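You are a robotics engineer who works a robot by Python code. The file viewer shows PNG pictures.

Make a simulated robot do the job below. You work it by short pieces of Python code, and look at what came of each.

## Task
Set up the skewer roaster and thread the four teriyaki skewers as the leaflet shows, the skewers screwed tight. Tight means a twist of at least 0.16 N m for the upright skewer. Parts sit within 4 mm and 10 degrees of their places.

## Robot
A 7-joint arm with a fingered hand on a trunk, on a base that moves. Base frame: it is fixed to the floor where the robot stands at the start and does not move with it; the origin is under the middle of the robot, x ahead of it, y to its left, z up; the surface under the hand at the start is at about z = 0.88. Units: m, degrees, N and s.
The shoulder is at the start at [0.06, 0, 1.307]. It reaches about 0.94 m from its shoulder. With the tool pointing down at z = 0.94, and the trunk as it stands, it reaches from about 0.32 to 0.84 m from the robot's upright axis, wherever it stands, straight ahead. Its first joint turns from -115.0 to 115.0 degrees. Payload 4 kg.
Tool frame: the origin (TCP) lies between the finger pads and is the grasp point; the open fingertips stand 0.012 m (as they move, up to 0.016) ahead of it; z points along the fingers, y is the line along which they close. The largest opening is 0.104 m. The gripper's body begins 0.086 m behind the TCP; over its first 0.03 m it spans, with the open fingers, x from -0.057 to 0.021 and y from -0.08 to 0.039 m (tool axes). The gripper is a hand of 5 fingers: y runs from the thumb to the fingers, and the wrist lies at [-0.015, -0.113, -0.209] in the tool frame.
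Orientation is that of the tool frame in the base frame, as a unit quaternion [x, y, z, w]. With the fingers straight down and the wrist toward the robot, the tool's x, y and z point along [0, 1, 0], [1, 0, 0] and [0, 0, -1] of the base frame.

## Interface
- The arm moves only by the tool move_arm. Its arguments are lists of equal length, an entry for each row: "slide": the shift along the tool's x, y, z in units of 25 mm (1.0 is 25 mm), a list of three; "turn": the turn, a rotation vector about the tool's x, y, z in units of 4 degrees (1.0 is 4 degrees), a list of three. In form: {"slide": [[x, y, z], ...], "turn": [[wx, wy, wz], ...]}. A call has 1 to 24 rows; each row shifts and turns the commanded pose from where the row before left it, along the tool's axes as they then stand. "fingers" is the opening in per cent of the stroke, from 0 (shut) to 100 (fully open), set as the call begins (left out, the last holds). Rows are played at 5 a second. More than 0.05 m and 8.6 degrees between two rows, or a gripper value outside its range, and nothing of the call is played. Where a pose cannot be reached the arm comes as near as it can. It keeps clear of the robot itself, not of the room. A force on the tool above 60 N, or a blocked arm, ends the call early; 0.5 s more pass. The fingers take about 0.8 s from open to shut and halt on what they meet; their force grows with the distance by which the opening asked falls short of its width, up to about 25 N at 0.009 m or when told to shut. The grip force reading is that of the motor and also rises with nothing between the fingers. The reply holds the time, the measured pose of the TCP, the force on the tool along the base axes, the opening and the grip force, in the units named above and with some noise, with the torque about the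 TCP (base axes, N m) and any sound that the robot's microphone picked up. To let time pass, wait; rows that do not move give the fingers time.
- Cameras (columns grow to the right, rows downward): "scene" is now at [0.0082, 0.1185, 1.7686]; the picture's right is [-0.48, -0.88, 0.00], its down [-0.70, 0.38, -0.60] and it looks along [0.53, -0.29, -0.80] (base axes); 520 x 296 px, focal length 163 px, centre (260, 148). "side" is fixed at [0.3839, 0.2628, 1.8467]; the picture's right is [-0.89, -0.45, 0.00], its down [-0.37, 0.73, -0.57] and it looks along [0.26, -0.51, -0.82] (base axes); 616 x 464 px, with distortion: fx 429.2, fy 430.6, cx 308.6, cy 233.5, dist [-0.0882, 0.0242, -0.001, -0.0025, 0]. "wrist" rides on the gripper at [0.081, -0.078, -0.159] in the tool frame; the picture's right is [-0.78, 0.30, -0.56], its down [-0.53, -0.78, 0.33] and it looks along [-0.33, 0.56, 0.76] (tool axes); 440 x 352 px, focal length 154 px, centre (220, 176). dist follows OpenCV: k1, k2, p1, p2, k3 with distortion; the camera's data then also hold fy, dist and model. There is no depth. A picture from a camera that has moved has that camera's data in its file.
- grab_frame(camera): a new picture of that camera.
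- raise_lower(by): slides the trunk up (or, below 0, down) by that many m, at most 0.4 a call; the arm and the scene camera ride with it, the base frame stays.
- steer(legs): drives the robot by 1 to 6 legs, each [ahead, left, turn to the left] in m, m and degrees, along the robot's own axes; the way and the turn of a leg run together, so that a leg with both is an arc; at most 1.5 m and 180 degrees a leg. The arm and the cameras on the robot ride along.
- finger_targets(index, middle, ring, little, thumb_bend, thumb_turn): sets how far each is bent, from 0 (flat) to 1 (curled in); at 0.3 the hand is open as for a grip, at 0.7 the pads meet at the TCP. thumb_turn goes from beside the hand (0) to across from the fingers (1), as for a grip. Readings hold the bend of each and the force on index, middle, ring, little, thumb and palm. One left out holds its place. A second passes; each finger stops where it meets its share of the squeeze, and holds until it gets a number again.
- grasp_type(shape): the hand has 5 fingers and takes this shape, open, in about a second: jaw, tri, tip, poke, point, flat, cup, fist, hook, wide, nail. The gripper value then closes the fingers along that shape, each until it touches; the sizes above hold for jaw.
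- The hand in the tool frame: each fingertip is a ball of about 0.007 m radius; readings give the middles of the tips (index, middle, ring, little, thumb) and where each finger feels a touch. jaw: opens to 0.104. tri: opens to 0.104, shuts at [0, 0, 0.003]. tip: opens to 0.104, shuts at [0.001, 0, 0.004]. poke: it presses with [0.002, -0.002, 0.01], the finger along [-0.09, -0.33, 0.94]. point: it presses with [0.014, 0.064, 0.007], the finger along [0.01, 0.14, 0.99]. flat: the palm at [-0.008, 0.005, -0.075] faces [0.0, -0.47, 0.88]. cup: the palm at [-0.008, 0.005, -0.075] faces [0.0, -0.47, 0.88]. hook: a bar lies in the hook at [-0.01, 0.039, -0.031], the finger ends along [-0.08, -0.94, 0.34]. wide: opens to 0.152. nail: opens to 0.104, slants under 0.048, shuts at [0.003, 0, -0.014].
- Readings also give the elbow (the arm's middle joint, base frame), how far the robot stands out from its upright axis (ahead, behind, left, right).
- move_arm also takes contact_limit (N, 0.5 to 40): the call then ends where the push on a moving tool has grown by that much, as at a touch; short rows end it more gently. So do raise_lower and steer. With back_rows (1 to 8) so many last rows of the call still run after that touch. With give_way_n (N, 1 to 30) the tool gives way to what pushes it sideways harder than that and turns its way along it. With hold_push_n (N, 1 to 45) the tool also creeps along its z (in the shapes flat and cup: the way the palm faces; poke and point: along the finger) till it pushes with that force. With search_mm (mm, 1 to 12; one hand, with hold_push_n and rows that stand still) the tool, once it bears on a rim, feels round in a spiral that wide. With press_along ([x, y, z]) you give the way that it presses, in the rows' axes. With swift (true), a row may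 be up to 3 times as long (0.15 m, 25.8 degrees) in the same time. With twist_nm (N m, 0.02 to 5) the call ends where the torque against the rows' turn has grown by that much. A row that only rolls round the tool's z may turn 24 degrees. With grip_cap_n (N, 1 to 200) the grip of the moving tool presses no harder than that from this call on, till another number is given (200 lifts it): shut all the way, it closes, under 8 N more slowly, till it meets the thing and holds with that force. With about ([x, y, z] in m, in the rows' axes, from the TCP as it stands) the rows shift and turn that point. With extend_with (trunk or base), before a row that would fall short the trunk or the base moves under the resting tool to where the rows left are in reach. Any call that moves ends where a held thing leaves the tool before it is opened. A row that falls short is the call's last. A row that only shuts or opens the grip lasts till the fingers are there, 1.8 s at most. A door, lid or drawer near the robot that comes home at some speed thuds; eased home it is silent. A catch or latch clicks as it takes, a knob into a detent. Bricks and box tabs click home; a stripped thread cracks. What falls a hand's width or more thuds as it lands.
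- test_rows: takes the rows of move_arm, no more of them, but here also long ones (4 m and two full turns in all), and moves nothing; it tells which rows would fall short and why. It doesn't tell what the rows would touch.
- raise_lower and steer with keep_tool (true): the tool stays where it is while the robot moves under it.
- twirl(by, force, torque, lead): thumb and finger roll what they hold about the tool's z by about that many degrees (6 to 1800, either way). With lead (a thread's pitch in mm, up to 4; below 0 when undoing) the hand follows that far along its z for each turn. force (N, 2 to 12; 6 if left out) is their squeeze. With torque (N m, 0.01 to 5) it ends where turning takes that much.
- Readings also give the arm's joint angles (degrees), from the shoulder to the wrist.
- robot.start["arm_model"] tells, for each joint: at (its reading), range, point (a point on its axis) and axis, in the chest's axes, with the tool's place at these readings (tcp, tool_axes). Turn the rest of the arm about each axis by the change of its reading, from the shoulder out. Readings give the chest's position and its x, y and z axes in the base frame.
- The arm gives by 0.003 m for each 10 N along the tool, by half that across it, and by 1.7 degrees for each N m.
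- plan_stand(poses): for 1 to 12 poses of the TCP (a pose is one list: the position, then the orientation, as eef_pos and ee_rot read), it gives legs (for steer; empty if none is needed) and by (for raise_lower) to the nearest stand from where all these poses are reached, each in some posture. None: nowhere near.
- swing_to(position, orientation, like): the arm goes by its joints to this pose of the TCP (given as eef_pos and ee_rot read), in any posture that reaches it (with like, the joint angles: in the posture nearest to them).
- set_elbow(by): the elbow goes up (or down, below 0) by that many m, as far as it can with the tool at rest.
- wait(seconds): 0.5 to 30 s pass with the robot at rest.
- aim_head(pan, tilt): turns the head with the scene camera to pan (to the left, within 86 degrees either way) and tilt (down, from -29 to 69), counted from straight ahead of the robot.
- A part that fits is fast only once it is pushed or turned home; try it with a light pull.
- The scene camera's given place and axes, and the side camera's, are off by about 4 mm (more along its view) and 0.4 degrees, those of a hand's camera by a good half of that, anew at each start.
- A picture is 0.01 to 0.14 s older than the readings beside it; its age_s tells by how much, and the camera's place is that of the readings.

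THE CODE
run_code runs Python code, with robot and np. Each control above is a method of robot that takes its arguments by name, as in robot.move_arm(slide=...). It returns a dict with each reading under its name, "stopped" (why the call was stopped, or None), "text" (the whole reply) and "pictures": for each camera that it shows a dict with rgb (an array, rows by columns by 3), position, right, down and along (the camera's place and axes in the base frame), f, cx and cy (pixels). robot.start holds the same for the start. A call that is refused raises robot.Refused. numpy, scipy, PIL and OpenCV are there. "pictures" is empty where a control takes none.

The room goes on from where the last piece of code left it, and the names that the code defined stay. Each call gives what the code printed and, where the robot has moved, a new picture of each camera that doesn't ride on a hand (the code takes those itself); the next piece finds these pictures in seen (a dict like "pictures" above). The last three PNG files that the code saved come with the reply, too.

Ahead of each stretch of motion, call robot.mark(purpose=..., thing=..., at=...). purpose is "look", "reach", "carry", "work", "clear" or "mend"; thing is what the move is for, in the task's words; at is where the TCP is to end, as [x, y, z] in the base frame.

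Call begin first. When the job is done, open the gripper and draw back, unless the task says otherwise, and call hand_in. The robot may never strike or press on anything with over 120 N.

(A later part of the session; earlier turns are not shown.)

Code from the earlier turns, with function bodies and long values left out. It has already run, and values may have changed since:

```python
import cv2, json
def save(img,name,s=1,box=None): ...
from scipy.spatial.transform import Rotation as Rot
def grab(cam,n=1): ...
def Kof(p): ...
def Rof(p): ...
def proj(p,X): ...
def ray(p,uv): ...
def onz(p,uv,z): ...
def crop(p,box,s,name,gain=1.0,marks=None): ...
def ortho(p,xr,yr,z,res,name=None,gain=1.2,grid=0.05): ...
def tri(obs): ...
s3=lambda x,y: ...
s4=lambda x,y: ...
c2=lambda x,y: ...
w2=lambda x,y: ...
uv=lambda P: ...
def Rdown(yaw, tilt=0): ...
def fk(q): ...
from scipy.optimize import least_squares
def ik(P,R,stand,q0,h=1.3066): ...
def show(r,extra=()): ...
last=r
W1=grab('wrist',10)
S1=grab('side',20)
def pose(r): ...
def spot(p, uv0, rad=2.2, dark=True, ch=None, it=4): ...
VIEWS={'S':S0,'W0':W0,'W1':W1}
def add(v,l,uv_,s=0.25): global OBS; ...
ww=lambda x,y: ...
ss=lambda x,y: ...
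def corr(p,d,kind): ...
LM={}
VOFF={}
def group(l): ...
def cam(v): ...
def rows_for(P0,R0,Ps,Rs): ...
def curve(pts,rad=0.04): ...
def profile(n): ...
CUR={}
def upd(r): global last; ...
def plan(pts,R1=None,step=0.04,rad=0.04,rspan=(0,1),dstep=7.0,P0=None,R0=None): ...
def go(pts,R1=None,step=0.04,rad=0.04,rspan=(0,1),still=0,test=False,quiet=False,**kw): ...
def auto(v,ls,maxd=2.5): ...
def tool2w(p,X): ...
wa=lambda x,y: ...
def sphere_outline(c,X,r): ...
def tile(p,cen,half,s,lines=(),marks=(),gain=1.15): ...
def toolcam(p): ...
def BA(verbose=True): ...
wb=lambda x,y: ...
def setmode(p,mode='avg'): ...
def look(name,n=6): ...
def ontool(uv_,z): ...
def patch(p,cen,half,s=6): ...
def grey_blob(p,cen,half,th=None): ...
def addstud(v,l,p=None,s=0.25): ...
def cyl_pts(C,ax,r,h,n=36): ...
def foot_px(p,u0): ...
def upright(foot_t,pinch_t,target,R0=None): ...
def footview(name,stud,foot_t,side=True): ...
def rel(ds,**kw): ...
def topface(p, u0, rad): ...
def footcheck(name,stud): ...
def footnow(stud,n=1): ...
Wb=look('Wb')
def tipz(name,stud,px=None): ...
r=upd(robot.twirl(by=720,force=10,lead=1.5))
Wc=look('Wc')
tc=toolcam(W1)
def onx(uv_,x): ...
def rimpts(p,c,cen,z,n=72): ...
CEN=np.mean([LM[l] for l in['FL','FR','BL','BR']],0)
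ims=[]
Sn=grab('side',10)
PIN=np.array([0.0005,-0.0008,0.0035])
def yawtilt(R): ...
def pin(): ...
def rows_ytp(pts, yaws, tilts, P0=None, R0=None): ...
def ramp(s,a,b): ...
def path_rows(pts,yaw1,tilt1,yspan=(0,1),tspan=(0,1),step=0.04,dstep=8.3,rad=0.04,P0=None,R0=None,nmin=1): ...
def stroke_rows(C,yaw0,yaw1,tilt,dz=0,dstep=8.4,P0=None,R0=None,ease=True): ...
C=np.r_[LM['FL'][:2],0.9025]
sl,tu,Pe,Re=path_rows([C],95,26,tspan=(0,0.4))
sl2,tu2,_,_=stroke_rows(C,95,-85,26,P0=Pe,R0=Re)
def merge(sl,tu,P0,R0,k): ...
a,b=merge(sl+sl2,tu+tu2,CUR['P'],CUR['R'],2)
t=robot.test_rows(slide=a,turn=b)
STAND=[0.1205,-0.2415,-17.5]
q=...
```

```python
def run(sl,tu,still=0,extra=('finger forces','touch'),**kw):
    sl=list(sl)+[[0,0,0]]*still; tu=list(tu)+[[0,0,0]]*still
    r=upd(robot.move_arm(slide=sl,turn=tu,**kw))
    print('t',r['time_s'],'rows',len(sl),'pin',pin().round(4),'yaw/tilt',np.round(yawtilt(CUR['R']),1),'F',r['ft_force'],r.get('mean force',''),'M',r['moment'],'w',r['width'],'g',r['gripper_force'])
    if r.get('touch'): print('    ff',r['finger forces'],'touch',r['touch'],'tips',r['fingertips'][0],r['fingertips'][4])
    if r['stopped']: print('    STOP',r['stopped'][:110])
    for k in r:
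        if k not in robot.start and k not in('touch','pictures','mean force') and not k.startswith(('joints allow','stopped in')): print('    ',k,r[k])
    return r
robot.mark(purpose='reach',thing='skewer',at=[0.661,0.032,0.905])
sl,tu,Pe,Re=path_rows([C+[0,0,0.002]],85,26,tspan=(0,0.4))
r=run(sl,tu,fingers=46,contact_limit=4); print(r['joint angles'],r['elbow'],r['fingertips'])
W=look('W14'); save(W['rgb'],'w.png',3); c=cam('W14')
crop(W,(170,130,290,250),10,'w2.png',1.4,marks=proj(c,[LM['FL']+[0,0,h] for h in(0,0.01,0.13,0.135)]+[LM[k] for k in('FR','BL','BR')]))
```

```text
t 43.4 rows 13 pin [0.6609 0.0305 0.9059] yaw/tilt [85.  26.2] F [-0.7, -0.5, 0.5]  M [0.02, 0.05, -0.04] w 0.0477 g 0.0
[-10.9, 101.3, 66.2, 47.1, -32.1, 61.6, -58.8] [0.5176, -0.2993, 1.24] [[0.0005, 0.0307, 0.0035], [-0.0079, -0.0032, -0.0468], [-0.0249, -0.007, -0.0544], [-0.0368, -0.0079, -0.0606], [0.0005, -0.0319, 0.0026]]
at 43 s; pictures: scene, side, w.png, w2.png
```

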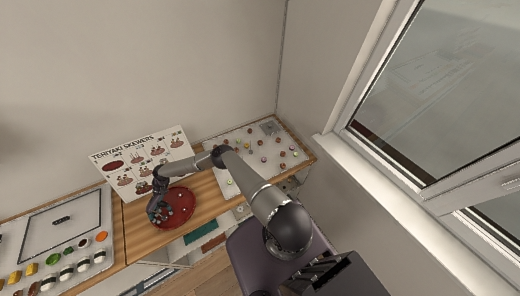

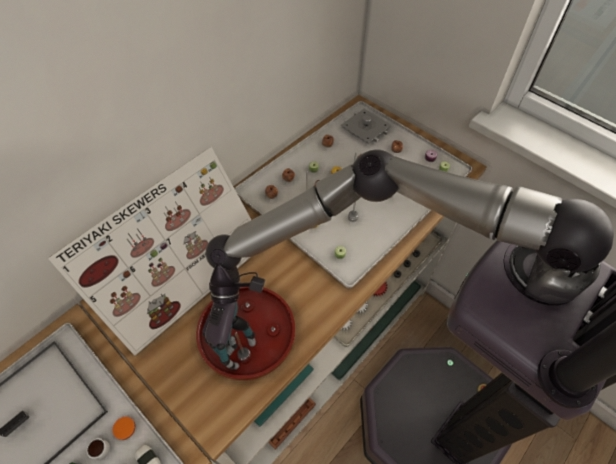

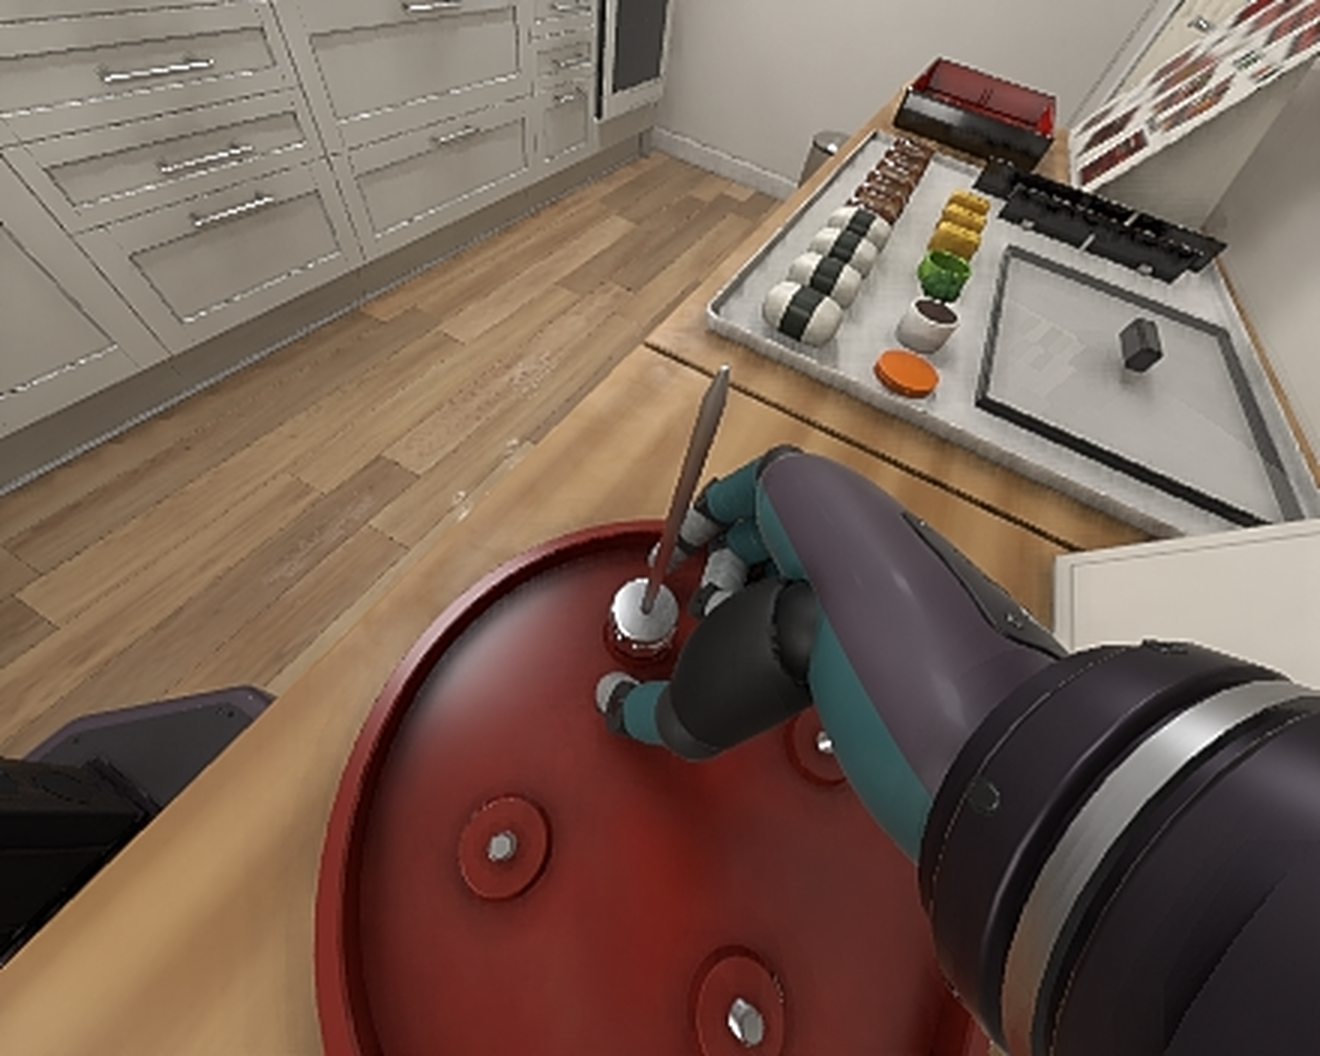

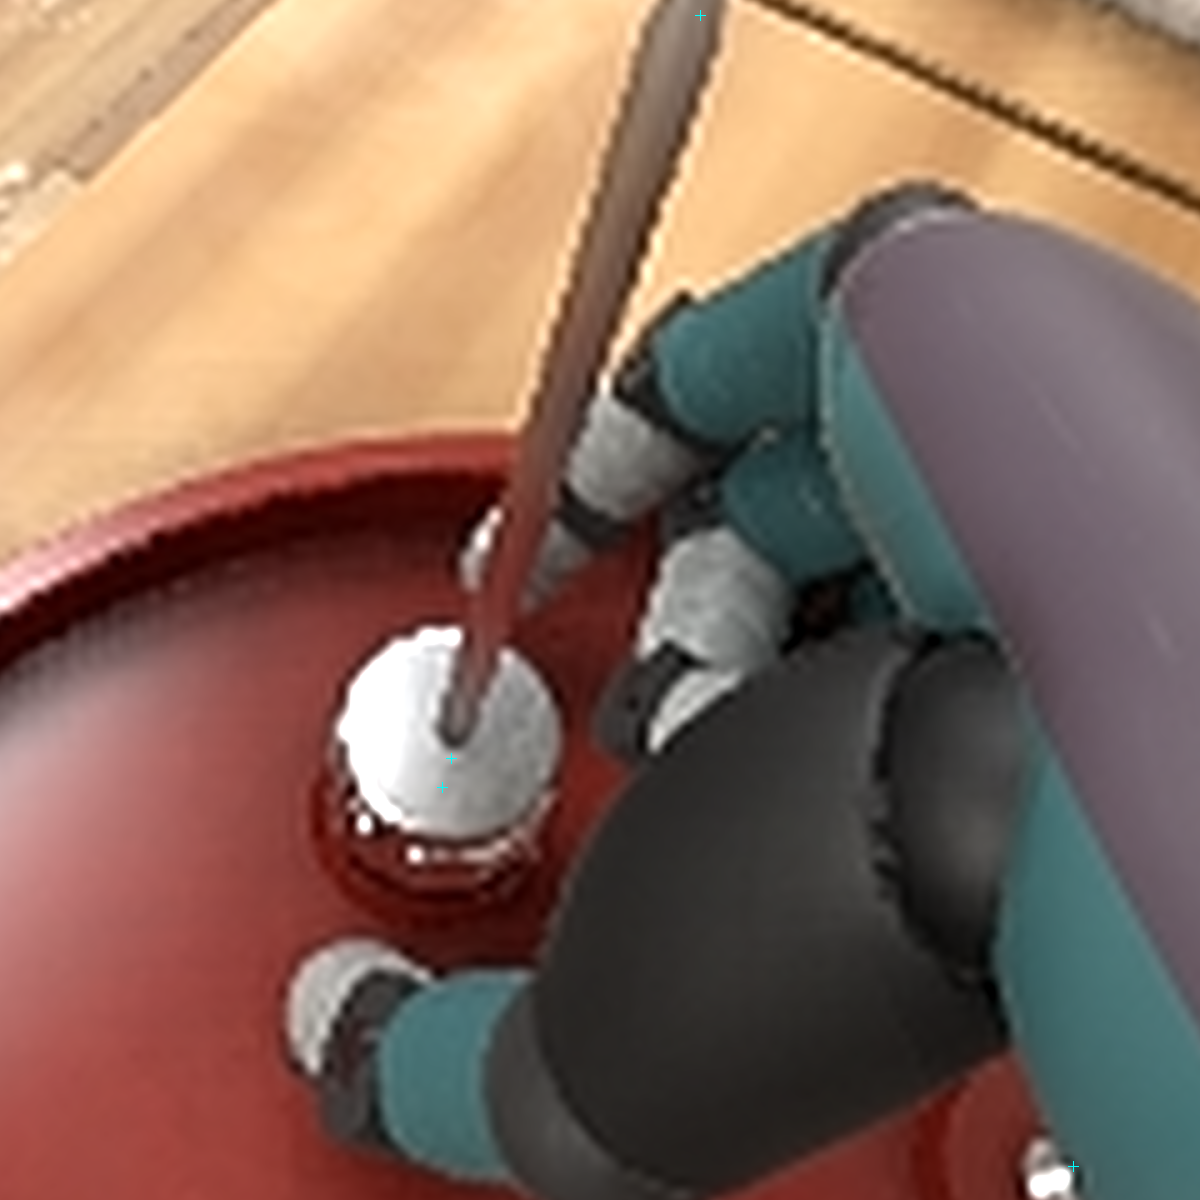

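```python
W=VIEWS['W14']
def addstud_at(v,l,u0,half,s=0.3):
    q=grey_blob(VIEWS[v],np.array(u0),half)[0]; print(v,l,q,q-proj(cam(v),LM[l])[0]); add(v,l,q,s)
addstud_at('W14','FR',(502/3,846/3),10); addstud_at('W14','BR',(746/3,1021/3),14,0.5)
for v in('W9','W12','Wb'):
    addstud(v,'FR')
add('W14','tipFL',(725/3,367/3),0.6); add('Wb','tipFL',(200-32+601/11,212-32+268/11),0.4)
add('W14','topFL',(170+45.2,130+73.8),0.3); add('Wb','topFL',(200-32+171/11,212-32+414/11),0.4)
add('W14','lf_bl',(1056/3,555/3),0.7)
sd=BA()
for l in ['FL','FR','BL','BR','tipFL','topFL','S2t','S2f']: print(l,LM[l],sd[l])
print({k:(v*1000).round(1) for k,v in VOFF.items()})
print('foot in tool',W['R'].T@(LM['topFL']-W['P']))
```

```text
W14 FR [167.3521 282.1509] [-1.3935  0.8565]
W14 BR [248.6058 340.9083] [-0.7919  1.074 ]
W9 FR [-0.02  0.18] dia mm 10.7
W12 FR [-0.2   0.53] dia mm 10.6
Wb FR [-0.2   0.14] dia mm 10.7
cost 51.1 n 109
S [ 0.0013 -0.0005  0.0082 -0.0013 -0.0006 -0.0038] 
W [ 0.003  -0.0005  0.0026  0.0041  0.0029 -0.0052]  sd [0.0006 0.0008 0.0009 0.0017 0.0019 0.0013]
{'C': 0.9063, 'H': 0.8879, 'L': 0.9018, 'O': 0.9029, 'P': 0.9012, 'Sf': 0.8919, 'St': 1.0189, 'stud': 0.8944}
FL [0.6612 0.0308 0.8944] [0.0007 0.0008 0.0012]
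FR [ 0.6348 -0.0549  0.8944] [0.0004 0.0005 0.0012]
BL [0.7469 0.0046 0.8944] [0.0008 0.0008 0.0012]
BR [ 0.721  -0.0813  0.8944] [0.0005 0.0006 0.0012]
tipFL [0.6612 0.0311 1.031 ] [0.0006 0.0007 0.0012]
topFL [0.6614 0.0305 0.9129] [0.0006 0.0007 0.0016]
S2t [ 0.599  -0.4452  1.019 ] [0.0007 0.0011 0.0015]
S2f [ 0.5984 -0.4453  0.8919] [0.0007 0.0011 0.0018]
{'W0': array([ 2.7, -1.3, -1.1]), 'W1': array([-0.9,  0.4, -0. ]), 'W2': array([ 0.4, -0.2, -0.2]), 'W3': array([-0.1, -0.2, -0. ]), 'W5': array([ 0.3, -0.1, -0.1]), 'W7': array([ 0. , -0.1,  0.6]), 'W8': array([-0.3,  0.2, -0.1]), 'W12': array([0.2, 0.1, 0. ]), 'W14': array([ 0.1,  0.1, -0.1]), 'W9': array([-0.1, -0. , -0. ]), 'Wb': array([-0. , -0.1,  0.1])}
foot in tool [ 0.0032 -0.0007 -0.003 ]
at 43 s; pictures: none, as the robot has not moved
```

```python
C=np.array([0.6613,0.0308,0.9035])
robot.mark(purpose='work',thing='skewer',at=[0.661,0.031,0.905])
sl,tu,_,_=rows_ytp([C],[85],[26])
r=run(sl,tu,still=4,fingers=0,grip_cap_n=12)
```

```text
t 45.1 rows 5 pin [0.6617 0.0307 0.9025] yaw/tilt [85.  25.9] F [0.0, -0.5, 0.5] [0.02, 0.26, 0.12] M [0.03, 0.0, -0.04] w 0.0258 g 12.3
    ff [9.1, 0.0, 0.0, 0.0, 9.0, 0.0] touch [[-0.0009, 0.0148, 0.0039], None, None, None, [-0.0003, -0.013, 0.0018]] tips [-0.0004, 0.0193, 0.003] [0.0007, -0.0171, 0.0032]
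at 45 s; pictures: scene, side
```

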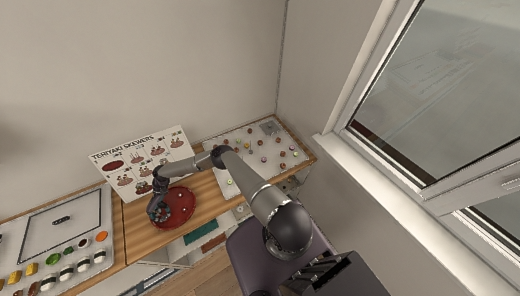

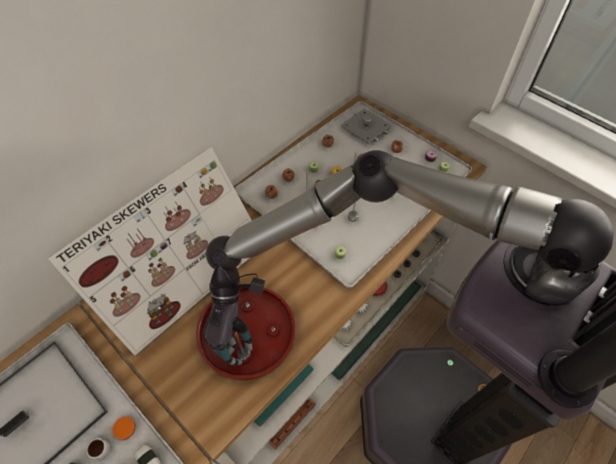

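```python
PIN=np.array([0.0002,0.0001,0.0033]); C=pin().copy(); print(C)
sl,tu,_,_=stroke_rows(C,85,-75,26,dz=-0.001)
r=run(sl,tu,twist_nm=0.15); print(r['joint angles'],r['elbow'])
def tipnow(name,stud,z0=1.028,show_=True):
    W=look(name,4); c=cam(W); zs=np.arange(1.020,1.0361,0.002); A=np.array([np.r_[LM[stud][:2],z] for z in zs])
    a=tile(W,proj(c,A[4])[0],20,16,marks=proj(c,A),gain=1.3); b=tile(W,(215,205),32,10,gain=1.4); save(np.hstack([a,b]),'t.png'); return W
W=tipnow('W15','FL')
```

```text
[0.6621 0.0315 0.9025]
t 49.8 rows 20 pin [0.6621 0.0321 0.9028] yaw/tilt [-75.   25.8] F [-0.7, -0.1, 1.3]  M [-0.02, -0.03, 0.02] w 0.0232 g 11.9
    ff [10.4, 0.0, 0.1, 0.1, 10.6, 0.0] touch [[0.0, 0.0136, 0.0028], None, None, None, [-0.0006, -0.013, 0.0029]] tips [-0.001, 0.0182, 0.0029] [-0.0007, -0.0194, 0.0029]
[-45.3, 81.0, 29.7, 74.3, 89.7, -70.7, 5.5] [0.483, -0.0965, 1.3636]
at 50 s; pictures: scene, side, t.png
```

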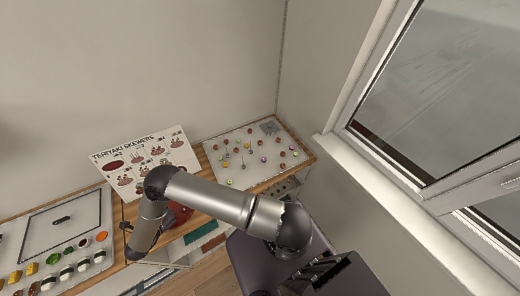

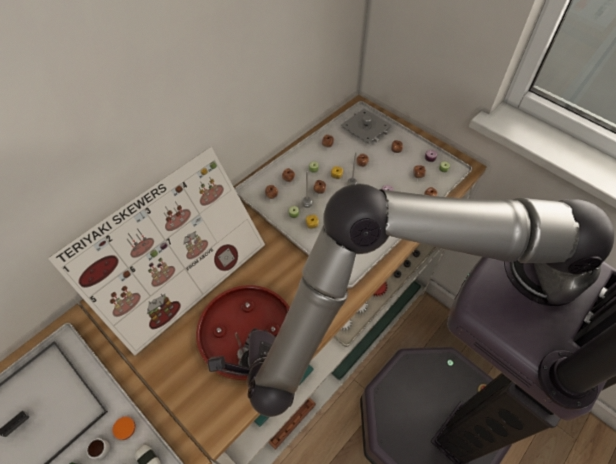

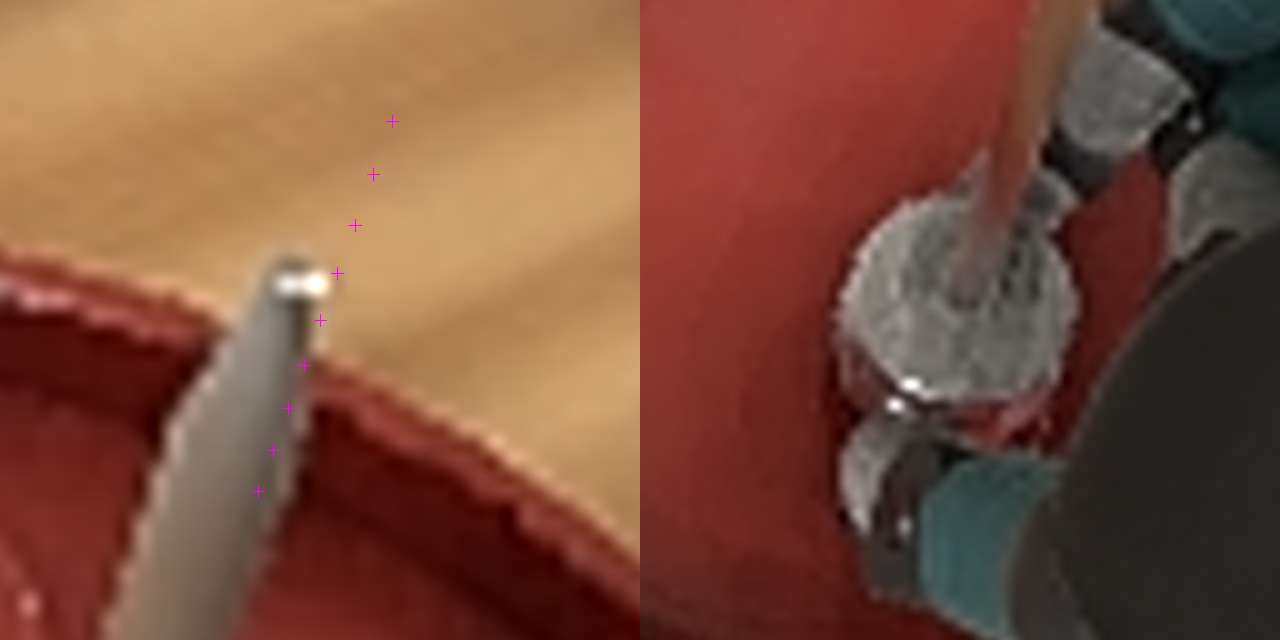

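```python
W=VIEWS['W15']; c=cam('W15'); save(W['rgb'],'w.png',3)
A=np.r_[LM['FL'][:2],1.028]; ut=proj(c,A)[0]+(np.array([302,258])-320)/16; uf=np.array([215-32+(959-640)/10,205-32+298/10])
ims=[tile(VIEWS['W14'],(725/3,367/3),10,30,marks=[(725/3,367/3)],gain=1.3),tile(W,ut,10,30,marks=[ut],gain=1.3)]
ims2=[tile(VIEWS['W14'],(215.2,203.8),20,15,marks=[(215.2,203.8)],gain=1.5),tile(W,uf,20,15,marks=[uf],gain=1.8)]
save(np.vstack([np.hstack(ims),np.hstack(ims2)]),'t.png')
def rodfit(c,ut,uf,L=0.118):
    s=least_squares(lambda x:np.r_[(proj(c,[x])[0]-ut)/0.5,(proj(c,[x-[0,0,L]])[0]-uf)/0.25],np.r_[LM['FL'][:2],1.03],x_scale=0.001); return s.x,s.fun.round(1)
print(rodfit(cam('W14'),(725/3,367/3),(215.2,203.8)),rodfit(c,ut,uf))
```

```text
(array([0.6612, 0.0301, 1.0317]), array([ 0.2,  0.1, -0.2, -0.1])) (array([0.6621, 0.0337, 1.0319]), array([-1. , -0.3,  1.1,  0.4]))
at 50 s; pictures: w.png, t.png
```

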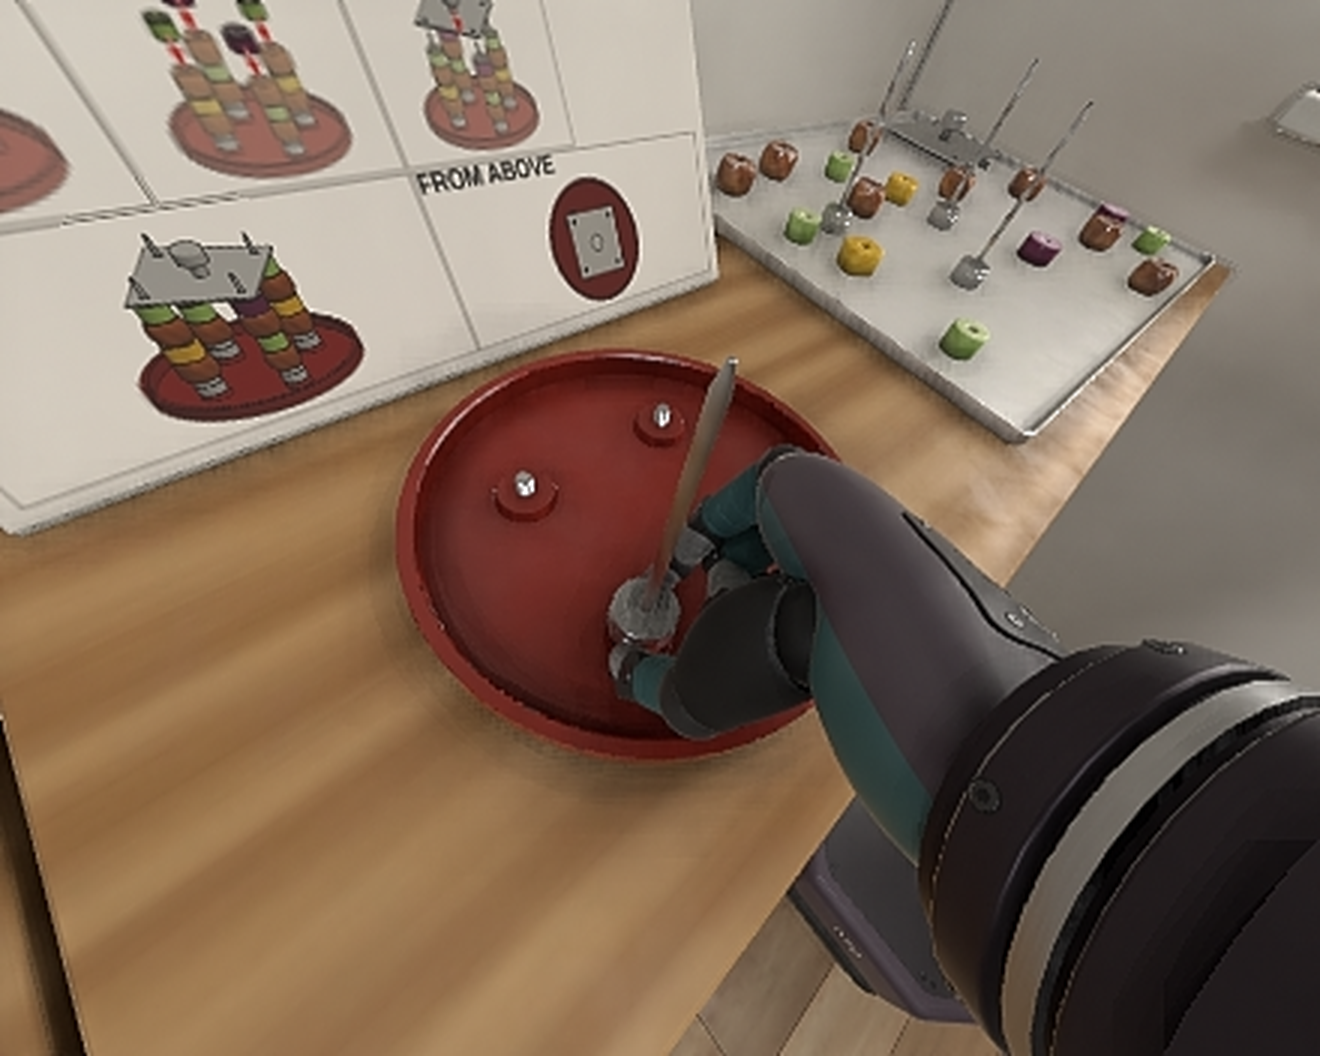

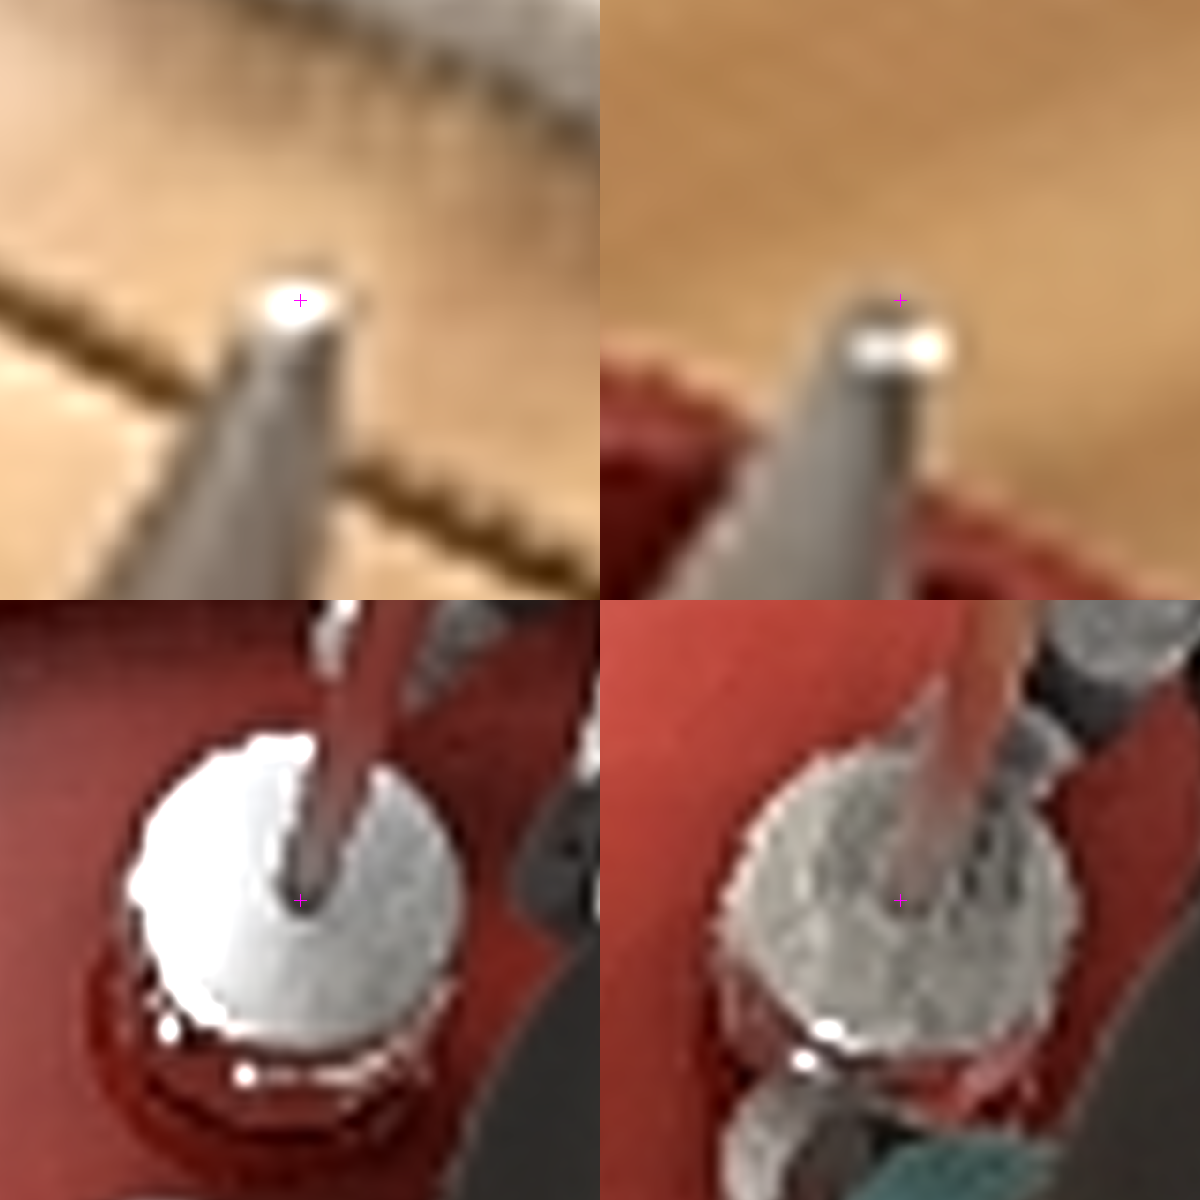

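```python
def restroke(C,y0,y1,tilt=26,dz=-0.0007,twist=0.15,cap=12,opening=40):
    yn=yawtilt(CUR['R'])[0]
    sl,tu,_,_=stroke_rows(C,yn,y0,tilt,dstep=13)
    r=run([[0,0,0]]+sl,[[0,0,0]]+tu,fingers=opening,swift=True)
    if r['stopped']: return r
    sl,tu,_,_=rows_ytp([C],[y0],[tilt])
    r=run(sl,tu,still=2,fingers=0,grip_cap_n=cap)
    if r['stopped'] or min(r['finger forces'][0],r['finger forces'][4])<2: print('grip?'); return r
    sl,tu,_,_=stroke_rows(C,y0,y1,tilt,dz=dz)
    return run(sl,tu,twist_nm=twist)
C=np.array([0.6620,0.0316,0.9022])
r=restroke(C,85,-95); print(r['joint angles'])
W=tipnow('W16','FL')
```

```text
t 54.0 rows 15 pin [0.6616 0.0312 0.9006] yaw/tilt [85. 26.] F [-1.0, 0.2, 0.5]  M [0.02, 0.01, -0.01] w 0.0403 g 0.1
t 55.3 rows 3 pin [0.6634 0.0318 0.9015] yaw/tilt [85.  25.8] F [0.7, 2.2, 0.5] [-0.02, 0.99, 0.32] M [0.01, -0.02, -0.03] w 0.0215 g 12.6
    ff [9.1, 0.0, 0.0, 0.1, 7.0, 0.1] touch [[0.0013, 0.012, 0.0058], None, None, None, [0.0004, -0.0136, 0.0029]] tips [0.0006, 0.0182, 0.0045] [0.0001, -0.0197, 0.0024]
t 61.1 rows 23 pin [0.6613 0.0305 0.9034] yaw/tilt [-95.4  25.9] F [-1.0, -0.4, -0.2]  M [0.01, -0.01, 0.04] w 0.0207 g 5.5
    ff [5.1, 0.0, 0.0, 0.1, 4.7, 0.1] touch [[-0.0003, 0.0122, 0.0037], None, None, None, [-0.0001, -0.0146, 0.0023]] tips [-0.0003, 0.0176, 0.0035] [0.0006, -0.0204, 0.0033]
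[-49.4, 83.4, 28.3, 61.1, 106.9, -79.8, 7.6]
at 61 s; pictures: scene, side, t.png
```

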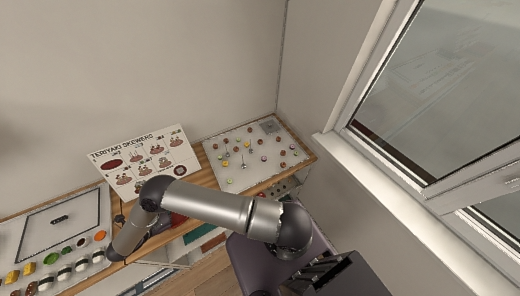

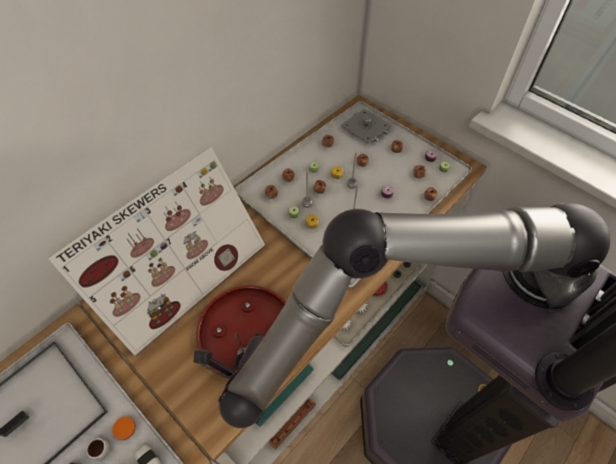

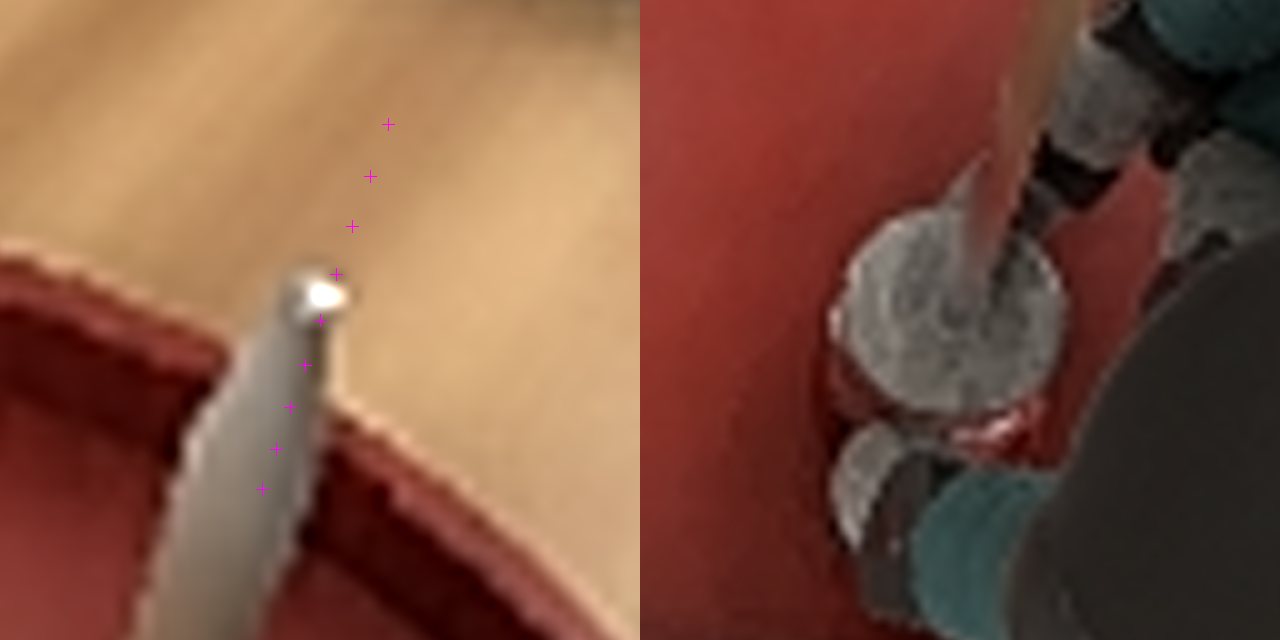

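```python
for v in('W15','W16'):
    for l in('BL','BR'): addstud(v,l,s=0.35)
    auto(v,['L1','P1','L2','O1'])
add('W15','lf_br',(718/3,276/3),0.5)
add('W15','S2t',(1090/3,101/3),0.6); add('W15','S4t',(1036/3,59/3),0.6); add('W15','S3t',(912/3,41/3),0.6)
sd=BA()
for l in ['FL','FR','BL','BR','tipFL','topFL','S2t','S3t','S4t']: print(l,LM[l],sd[l])
print({k:(v*1000).round(1) for k,v in VOFF.items()})
def zon(c,u,xy):
    s=least_squares(lambda z:proj(c,[np.r_[xy,z]])[0]-u,[1.0]); return s.x[0].round(4),s.fun.round(1)
c16=cam(VIEWS['W16']); ut16=proj(c16,A)[0]+(np.array([320,268])-320)/16
for v,u1,u2 in(('W14',(725/3,367/3-0.6),(215.2,203.8)),('W15',ut,uf),('W16',ut16,(183+(955-640)/10,173+310/10))):
    print(v,zon(cam(v),u1,LM['FL'][:2]),zon(cam(v),u2,LM['FL'][:2]),rodfit(cam(v),u1,u2))
W=VIEWS['W15']; c=cam('W15')
ims=[]
for l,v,s_ in(('BL','W15',20),('BR','W14',14)):
    c=cam(v); L=[proj(c,cyl_pts(np.r_[LM[l][:2],z],np.array([0,0,1.]),rr,0)[0]) for z,rr in((0.8895,0.0145),(0.8845,0.0145),(0.8995,0.004),(0.8895,0.004))]
    h=320/s_; ims.append(np.vstack([tile(VIEWS[v],proj(c,LM[l])[0],h,s_,gain=1.6)[:630,:630],tile(VIEWS[v],proj(c,LM[l])[0],h,s_,L,gain=1.6)[:630,:630]]))
save(np.hstack(ims),'t.png')
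crop(VIEWS['W15'],(230,5,410,150),7.5,'w2.png',1.3)
```

```text
W15 BL [-1.39  0.11] dia mm 11.1
W15 BR [-0.71  0.16] dia mm 11.4
L1 [0.22 0.05] ; P1 [ 0.05 -0.11] ; L2 [-0.15  0.08] ; O1 [-0.07  0.36] ; 
W16 BL [-1.18  0.17] dia mm 10.9
W16 BR [-0.42 -0.02] dia mm 11.5
L1 [-0.34  0.12] ; P1 [-0.25 -0.21] ; L2 [-0.35  0.03] ; O1 [-0.3  3.3] SKIP; 
cost 66.6 n 124
S [ 0.0014 -0.0012  0.0067 -0.0012  0.     -0.0037] 
W [ 0.0036 -0.0009  0.0022  0.0033  0.0033 -0.0049]  sd [0.0005 0.0006 0.0008 0.0009 0.0012 0.001 ]
{'C': 0.9065, 'H': 0.8866, 'L': 0.9025, 'O': 0.9031, 'P': 0.9026, 'Sf': 0.8906, 'St': 1.0175, 'stud': 0.8951}
  out W1 S4f [-0.0027 -0.965 ]
  out W2 S2t [-1.2572  0.0614]
FL [0.6616 0.0312 0.8951] [0.0006 0.0006 0.0011]
FR [ 0.6352 -0.0547  0.8951] [0.0003 0.0004 0.0011]
BL [0.7478 0.0052 0.8951] [0.0005 0.0005 0.0011]
BR [ 0.7214 -0.081   0.8951] [0.0003 0.0003 0.0011]
tipFL [0.6615 0.0313 1.0317] [0.0004 0.0006 0.001 ]
topFL [0.6617 0.0308 0.9136] [0.0004 0.0006 0.0015]
S2t [ 0.5998 -0.4469  1.0176] [0.0005 0.001  0.0012]
S3t [ 0.7368 -0.4346  1.0175] [0.0009 0.0013 0.0012]
S4t [ 0.6499 -0.5574  1.0174] [0.0009 0.0013 0.0013]
{'W0': array([ 2.4, -1. , -0.9]), 'W1': array([-0.8,  0.5,  0.1]), 'W2': array([ 0.5, -0.2, -0.2]), 'W3': array([-0.1, -0.1, -0. ]), 'W5': array([ 0.3, -0.1, -0.1]), 'W7': array([ 0. , -0.1,  0.6]), 'W8': array([-0.3,  0.2, -0. ]), 'W12': array([0.2, 0.1, 0. ]), 'W14': array([ 0.2,  0. , -0.1]), 'W9': array([-0.1,  0. , -0. ]), 'Wb': array([-0. , -0.1,  0.1]), 'W15': array([ 0.2, -0.3, -0.2]), 'W16': array([-0.2,  0.1, -0. ])}
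W14 (np.float64(1.0321), array([0.2, 0.1])) (np.float64(0.9124), array([-0.1, -0. ])) (array([0.6615, 0.0302, 1.0329]), array([ 0.3,  0.1, -0.3, -0.1]))
W15 (np.float64(1.0312), array([1.2, 0.4])) (np.float64(0.9107), array([1. , 0.4])) (array([0.6621, 0.033 , 1.0323]), array([-1. , -0.4,  1.1,  0.4]))
W16 (np.float64(1.0303), array([-0., -0.])) (np.float64(0.9111), array([0.1, 0. ])) (array([0.6617, 0.032 , 1.0308]), array([-0.1, -0. ,  0.1,  0. ]))
at 61 s; pictures: t.png, w2.png
```

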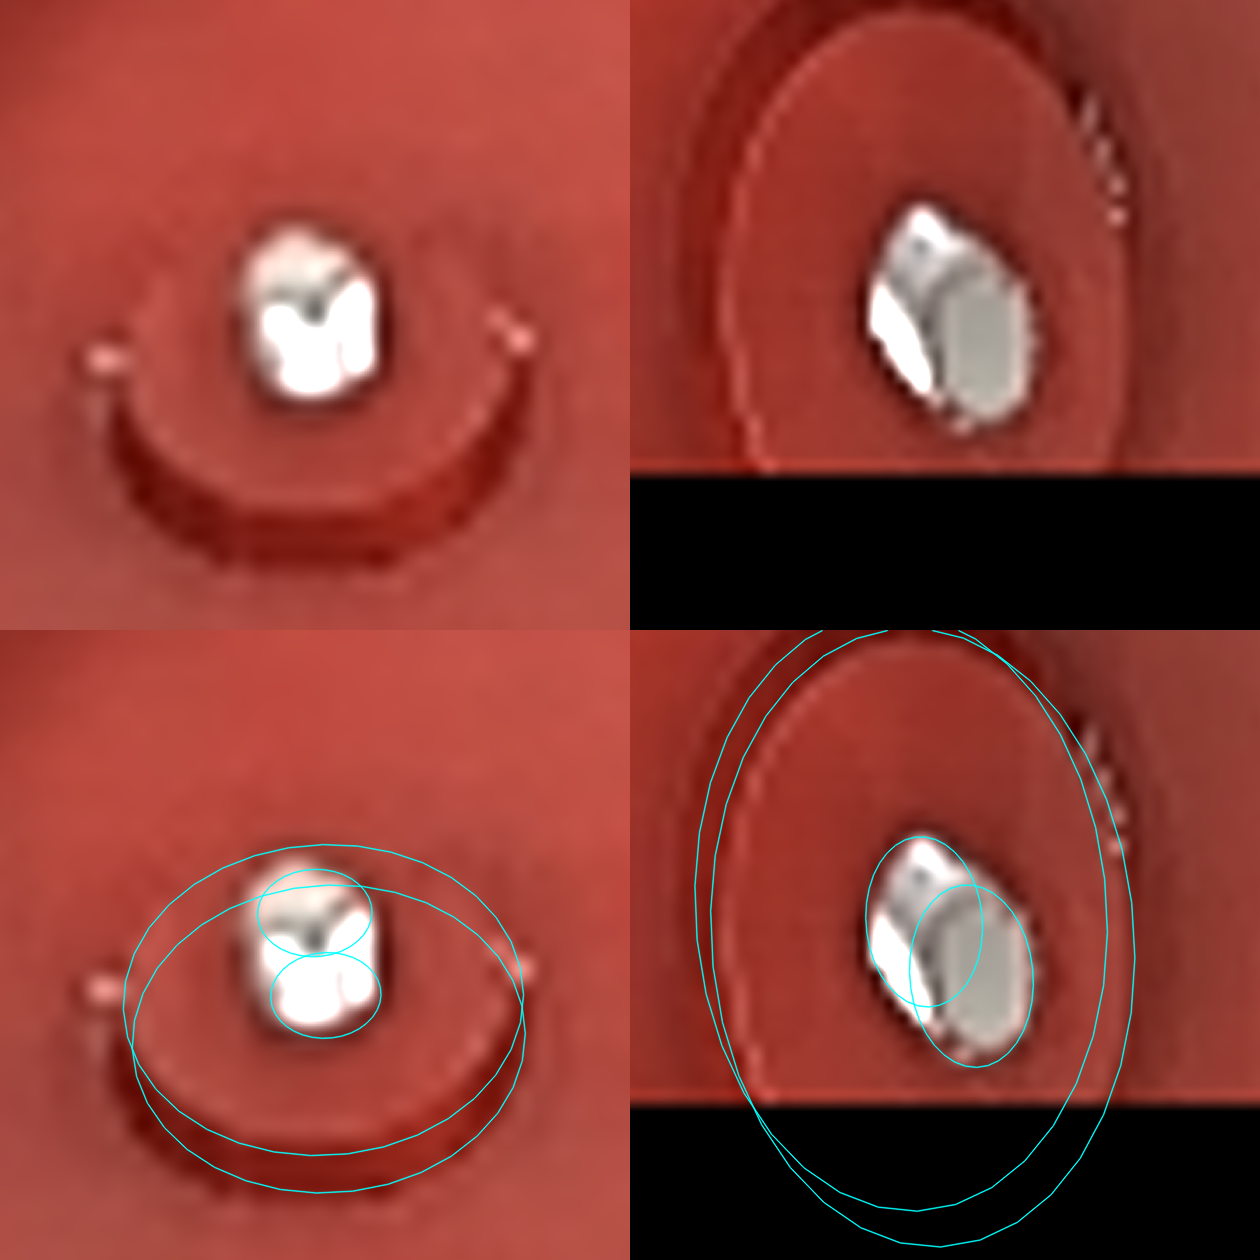

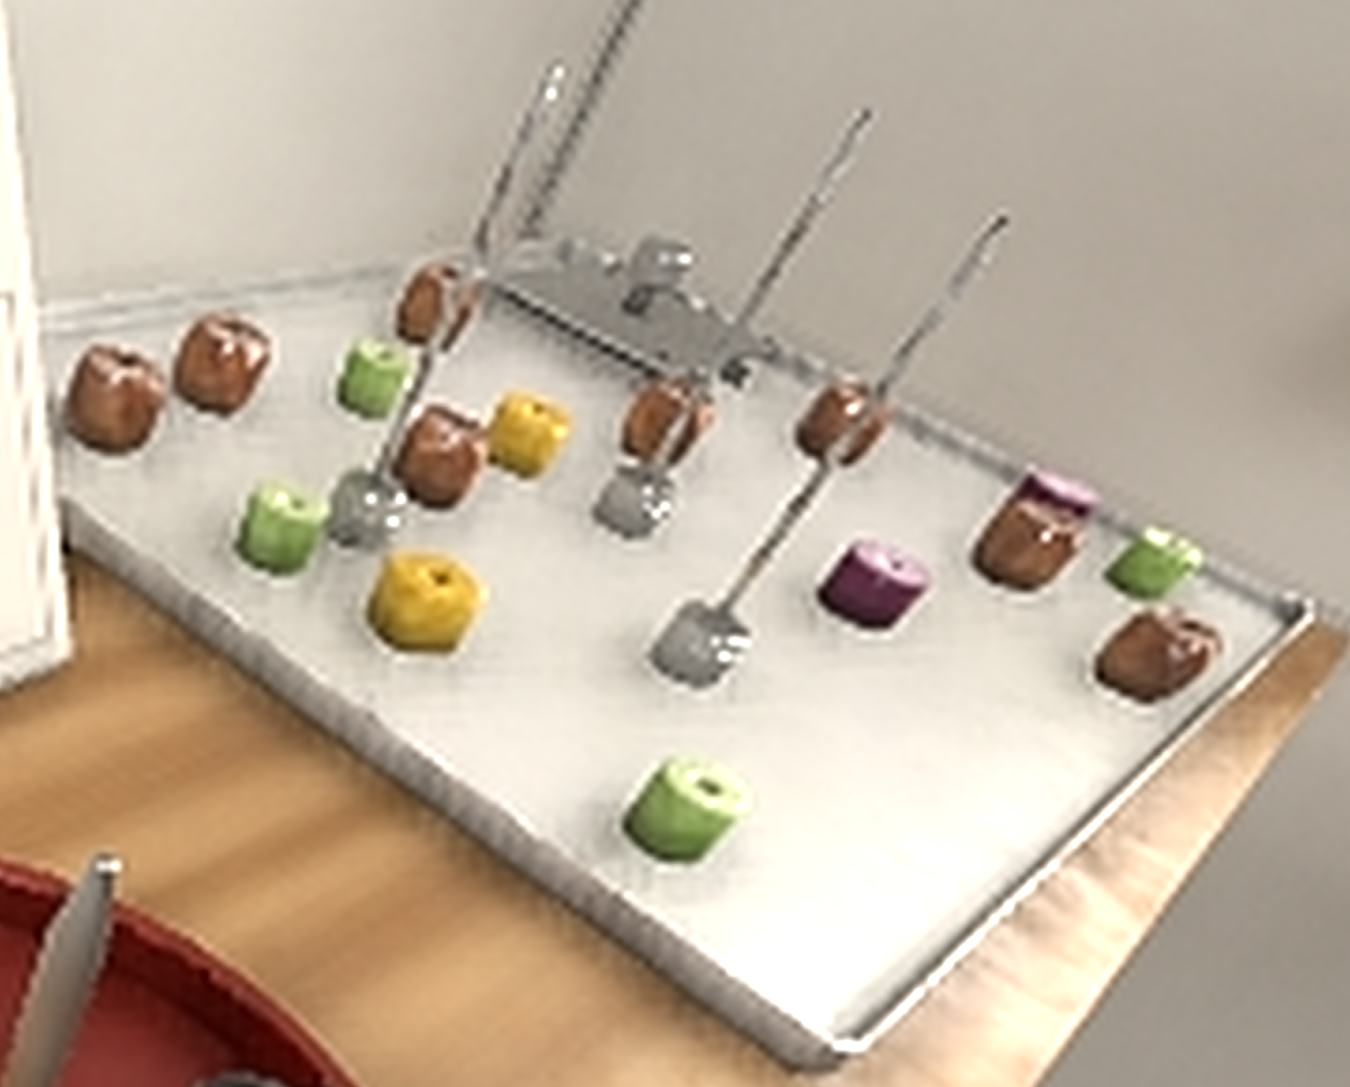

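```python
C=np.array([0.6618,0.0313,0.9015])
r=restroke(C,85,-95,dz=-0.001)
if not r['stopped']:
    C[2]-=0.001; r=restroke(C,85,-95,dz=-0.001)
W=tipnow('W17','FL')
```

```text
t 66.3 rows 16 pin [0.6625 0.0312 0.9001] yaw/tilt [85.2 26.2] F [0.3, 1.6, 0.8]  M [-0.01, -0.01, 0.05] w 0.0426 g 0.1
t 67.5 rows 3 pin [0.6619 0.0308 0.9015] yaw/tilt [84.9 25.8] F [0.0, 2.4, -0.2] [0.03, 0.48, 0.54] M [0.02, -0.04, 0.0] w 0.0226 g 12.0
    ff [4.0, 0.0, 0.1, 0.1, 2.4, 0.0] touch [[0.0002, 0.0148, 0.0047], None, None, None, [0.0001, -0.0126, 0.0028]] tips [0.0002, 0.0199, 0.004] [0.0, -0.0188, 0.0036]
t 72.8 rows 23 pin [0.6634 0.0309 0.9012] yaw/tilt [-94.9  26.2] F [-1.3, -1.9, 1.1]  M [-0.06, 0.0, 0.02] w 0.0201 g 11.9
    ff [12.8, 0.0, 0.0, 0.0, 10.2, 0.0] touch [[-0.0002, 0.0128, 0.004], None, None, None, [0.0014, -0.0145, 0.0034]] tips [-0.0002, 0.0163, 0.0038] [0.0007, -0.0195, 0.0025]
t 77.2 rows 16 pin [0.6602 0.0338 0.8986] yaw/tilt [85.2 26.1] F [0.0, -0.1, 0.1]  M [0.01, 0.03, 0.0] w 0.0429 g 0.2
t 78.5 rows 3 pin [0.6628 0.0302 0.9016] yaw/tilt [85.1 25.9] F [0.5, 0.3, 0.3] [0.02, 0.52, -0.09] M [0.03, 0.0, -0.02] w 0.0266 g 0.9
    ff [0.8, 0.0, 0.1, 0.0, 0.6, 0.0] touch [[-0.0004, 0.0167, 0.0044], None, None, None, [0.0011, -0.0102, 0.0025]] tips [-0.0005, 0.0229, 0.0038] [-0.0005, -0.0191, 0.003]
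grip?
at 78 s; pictures: scene, side, t.png
```

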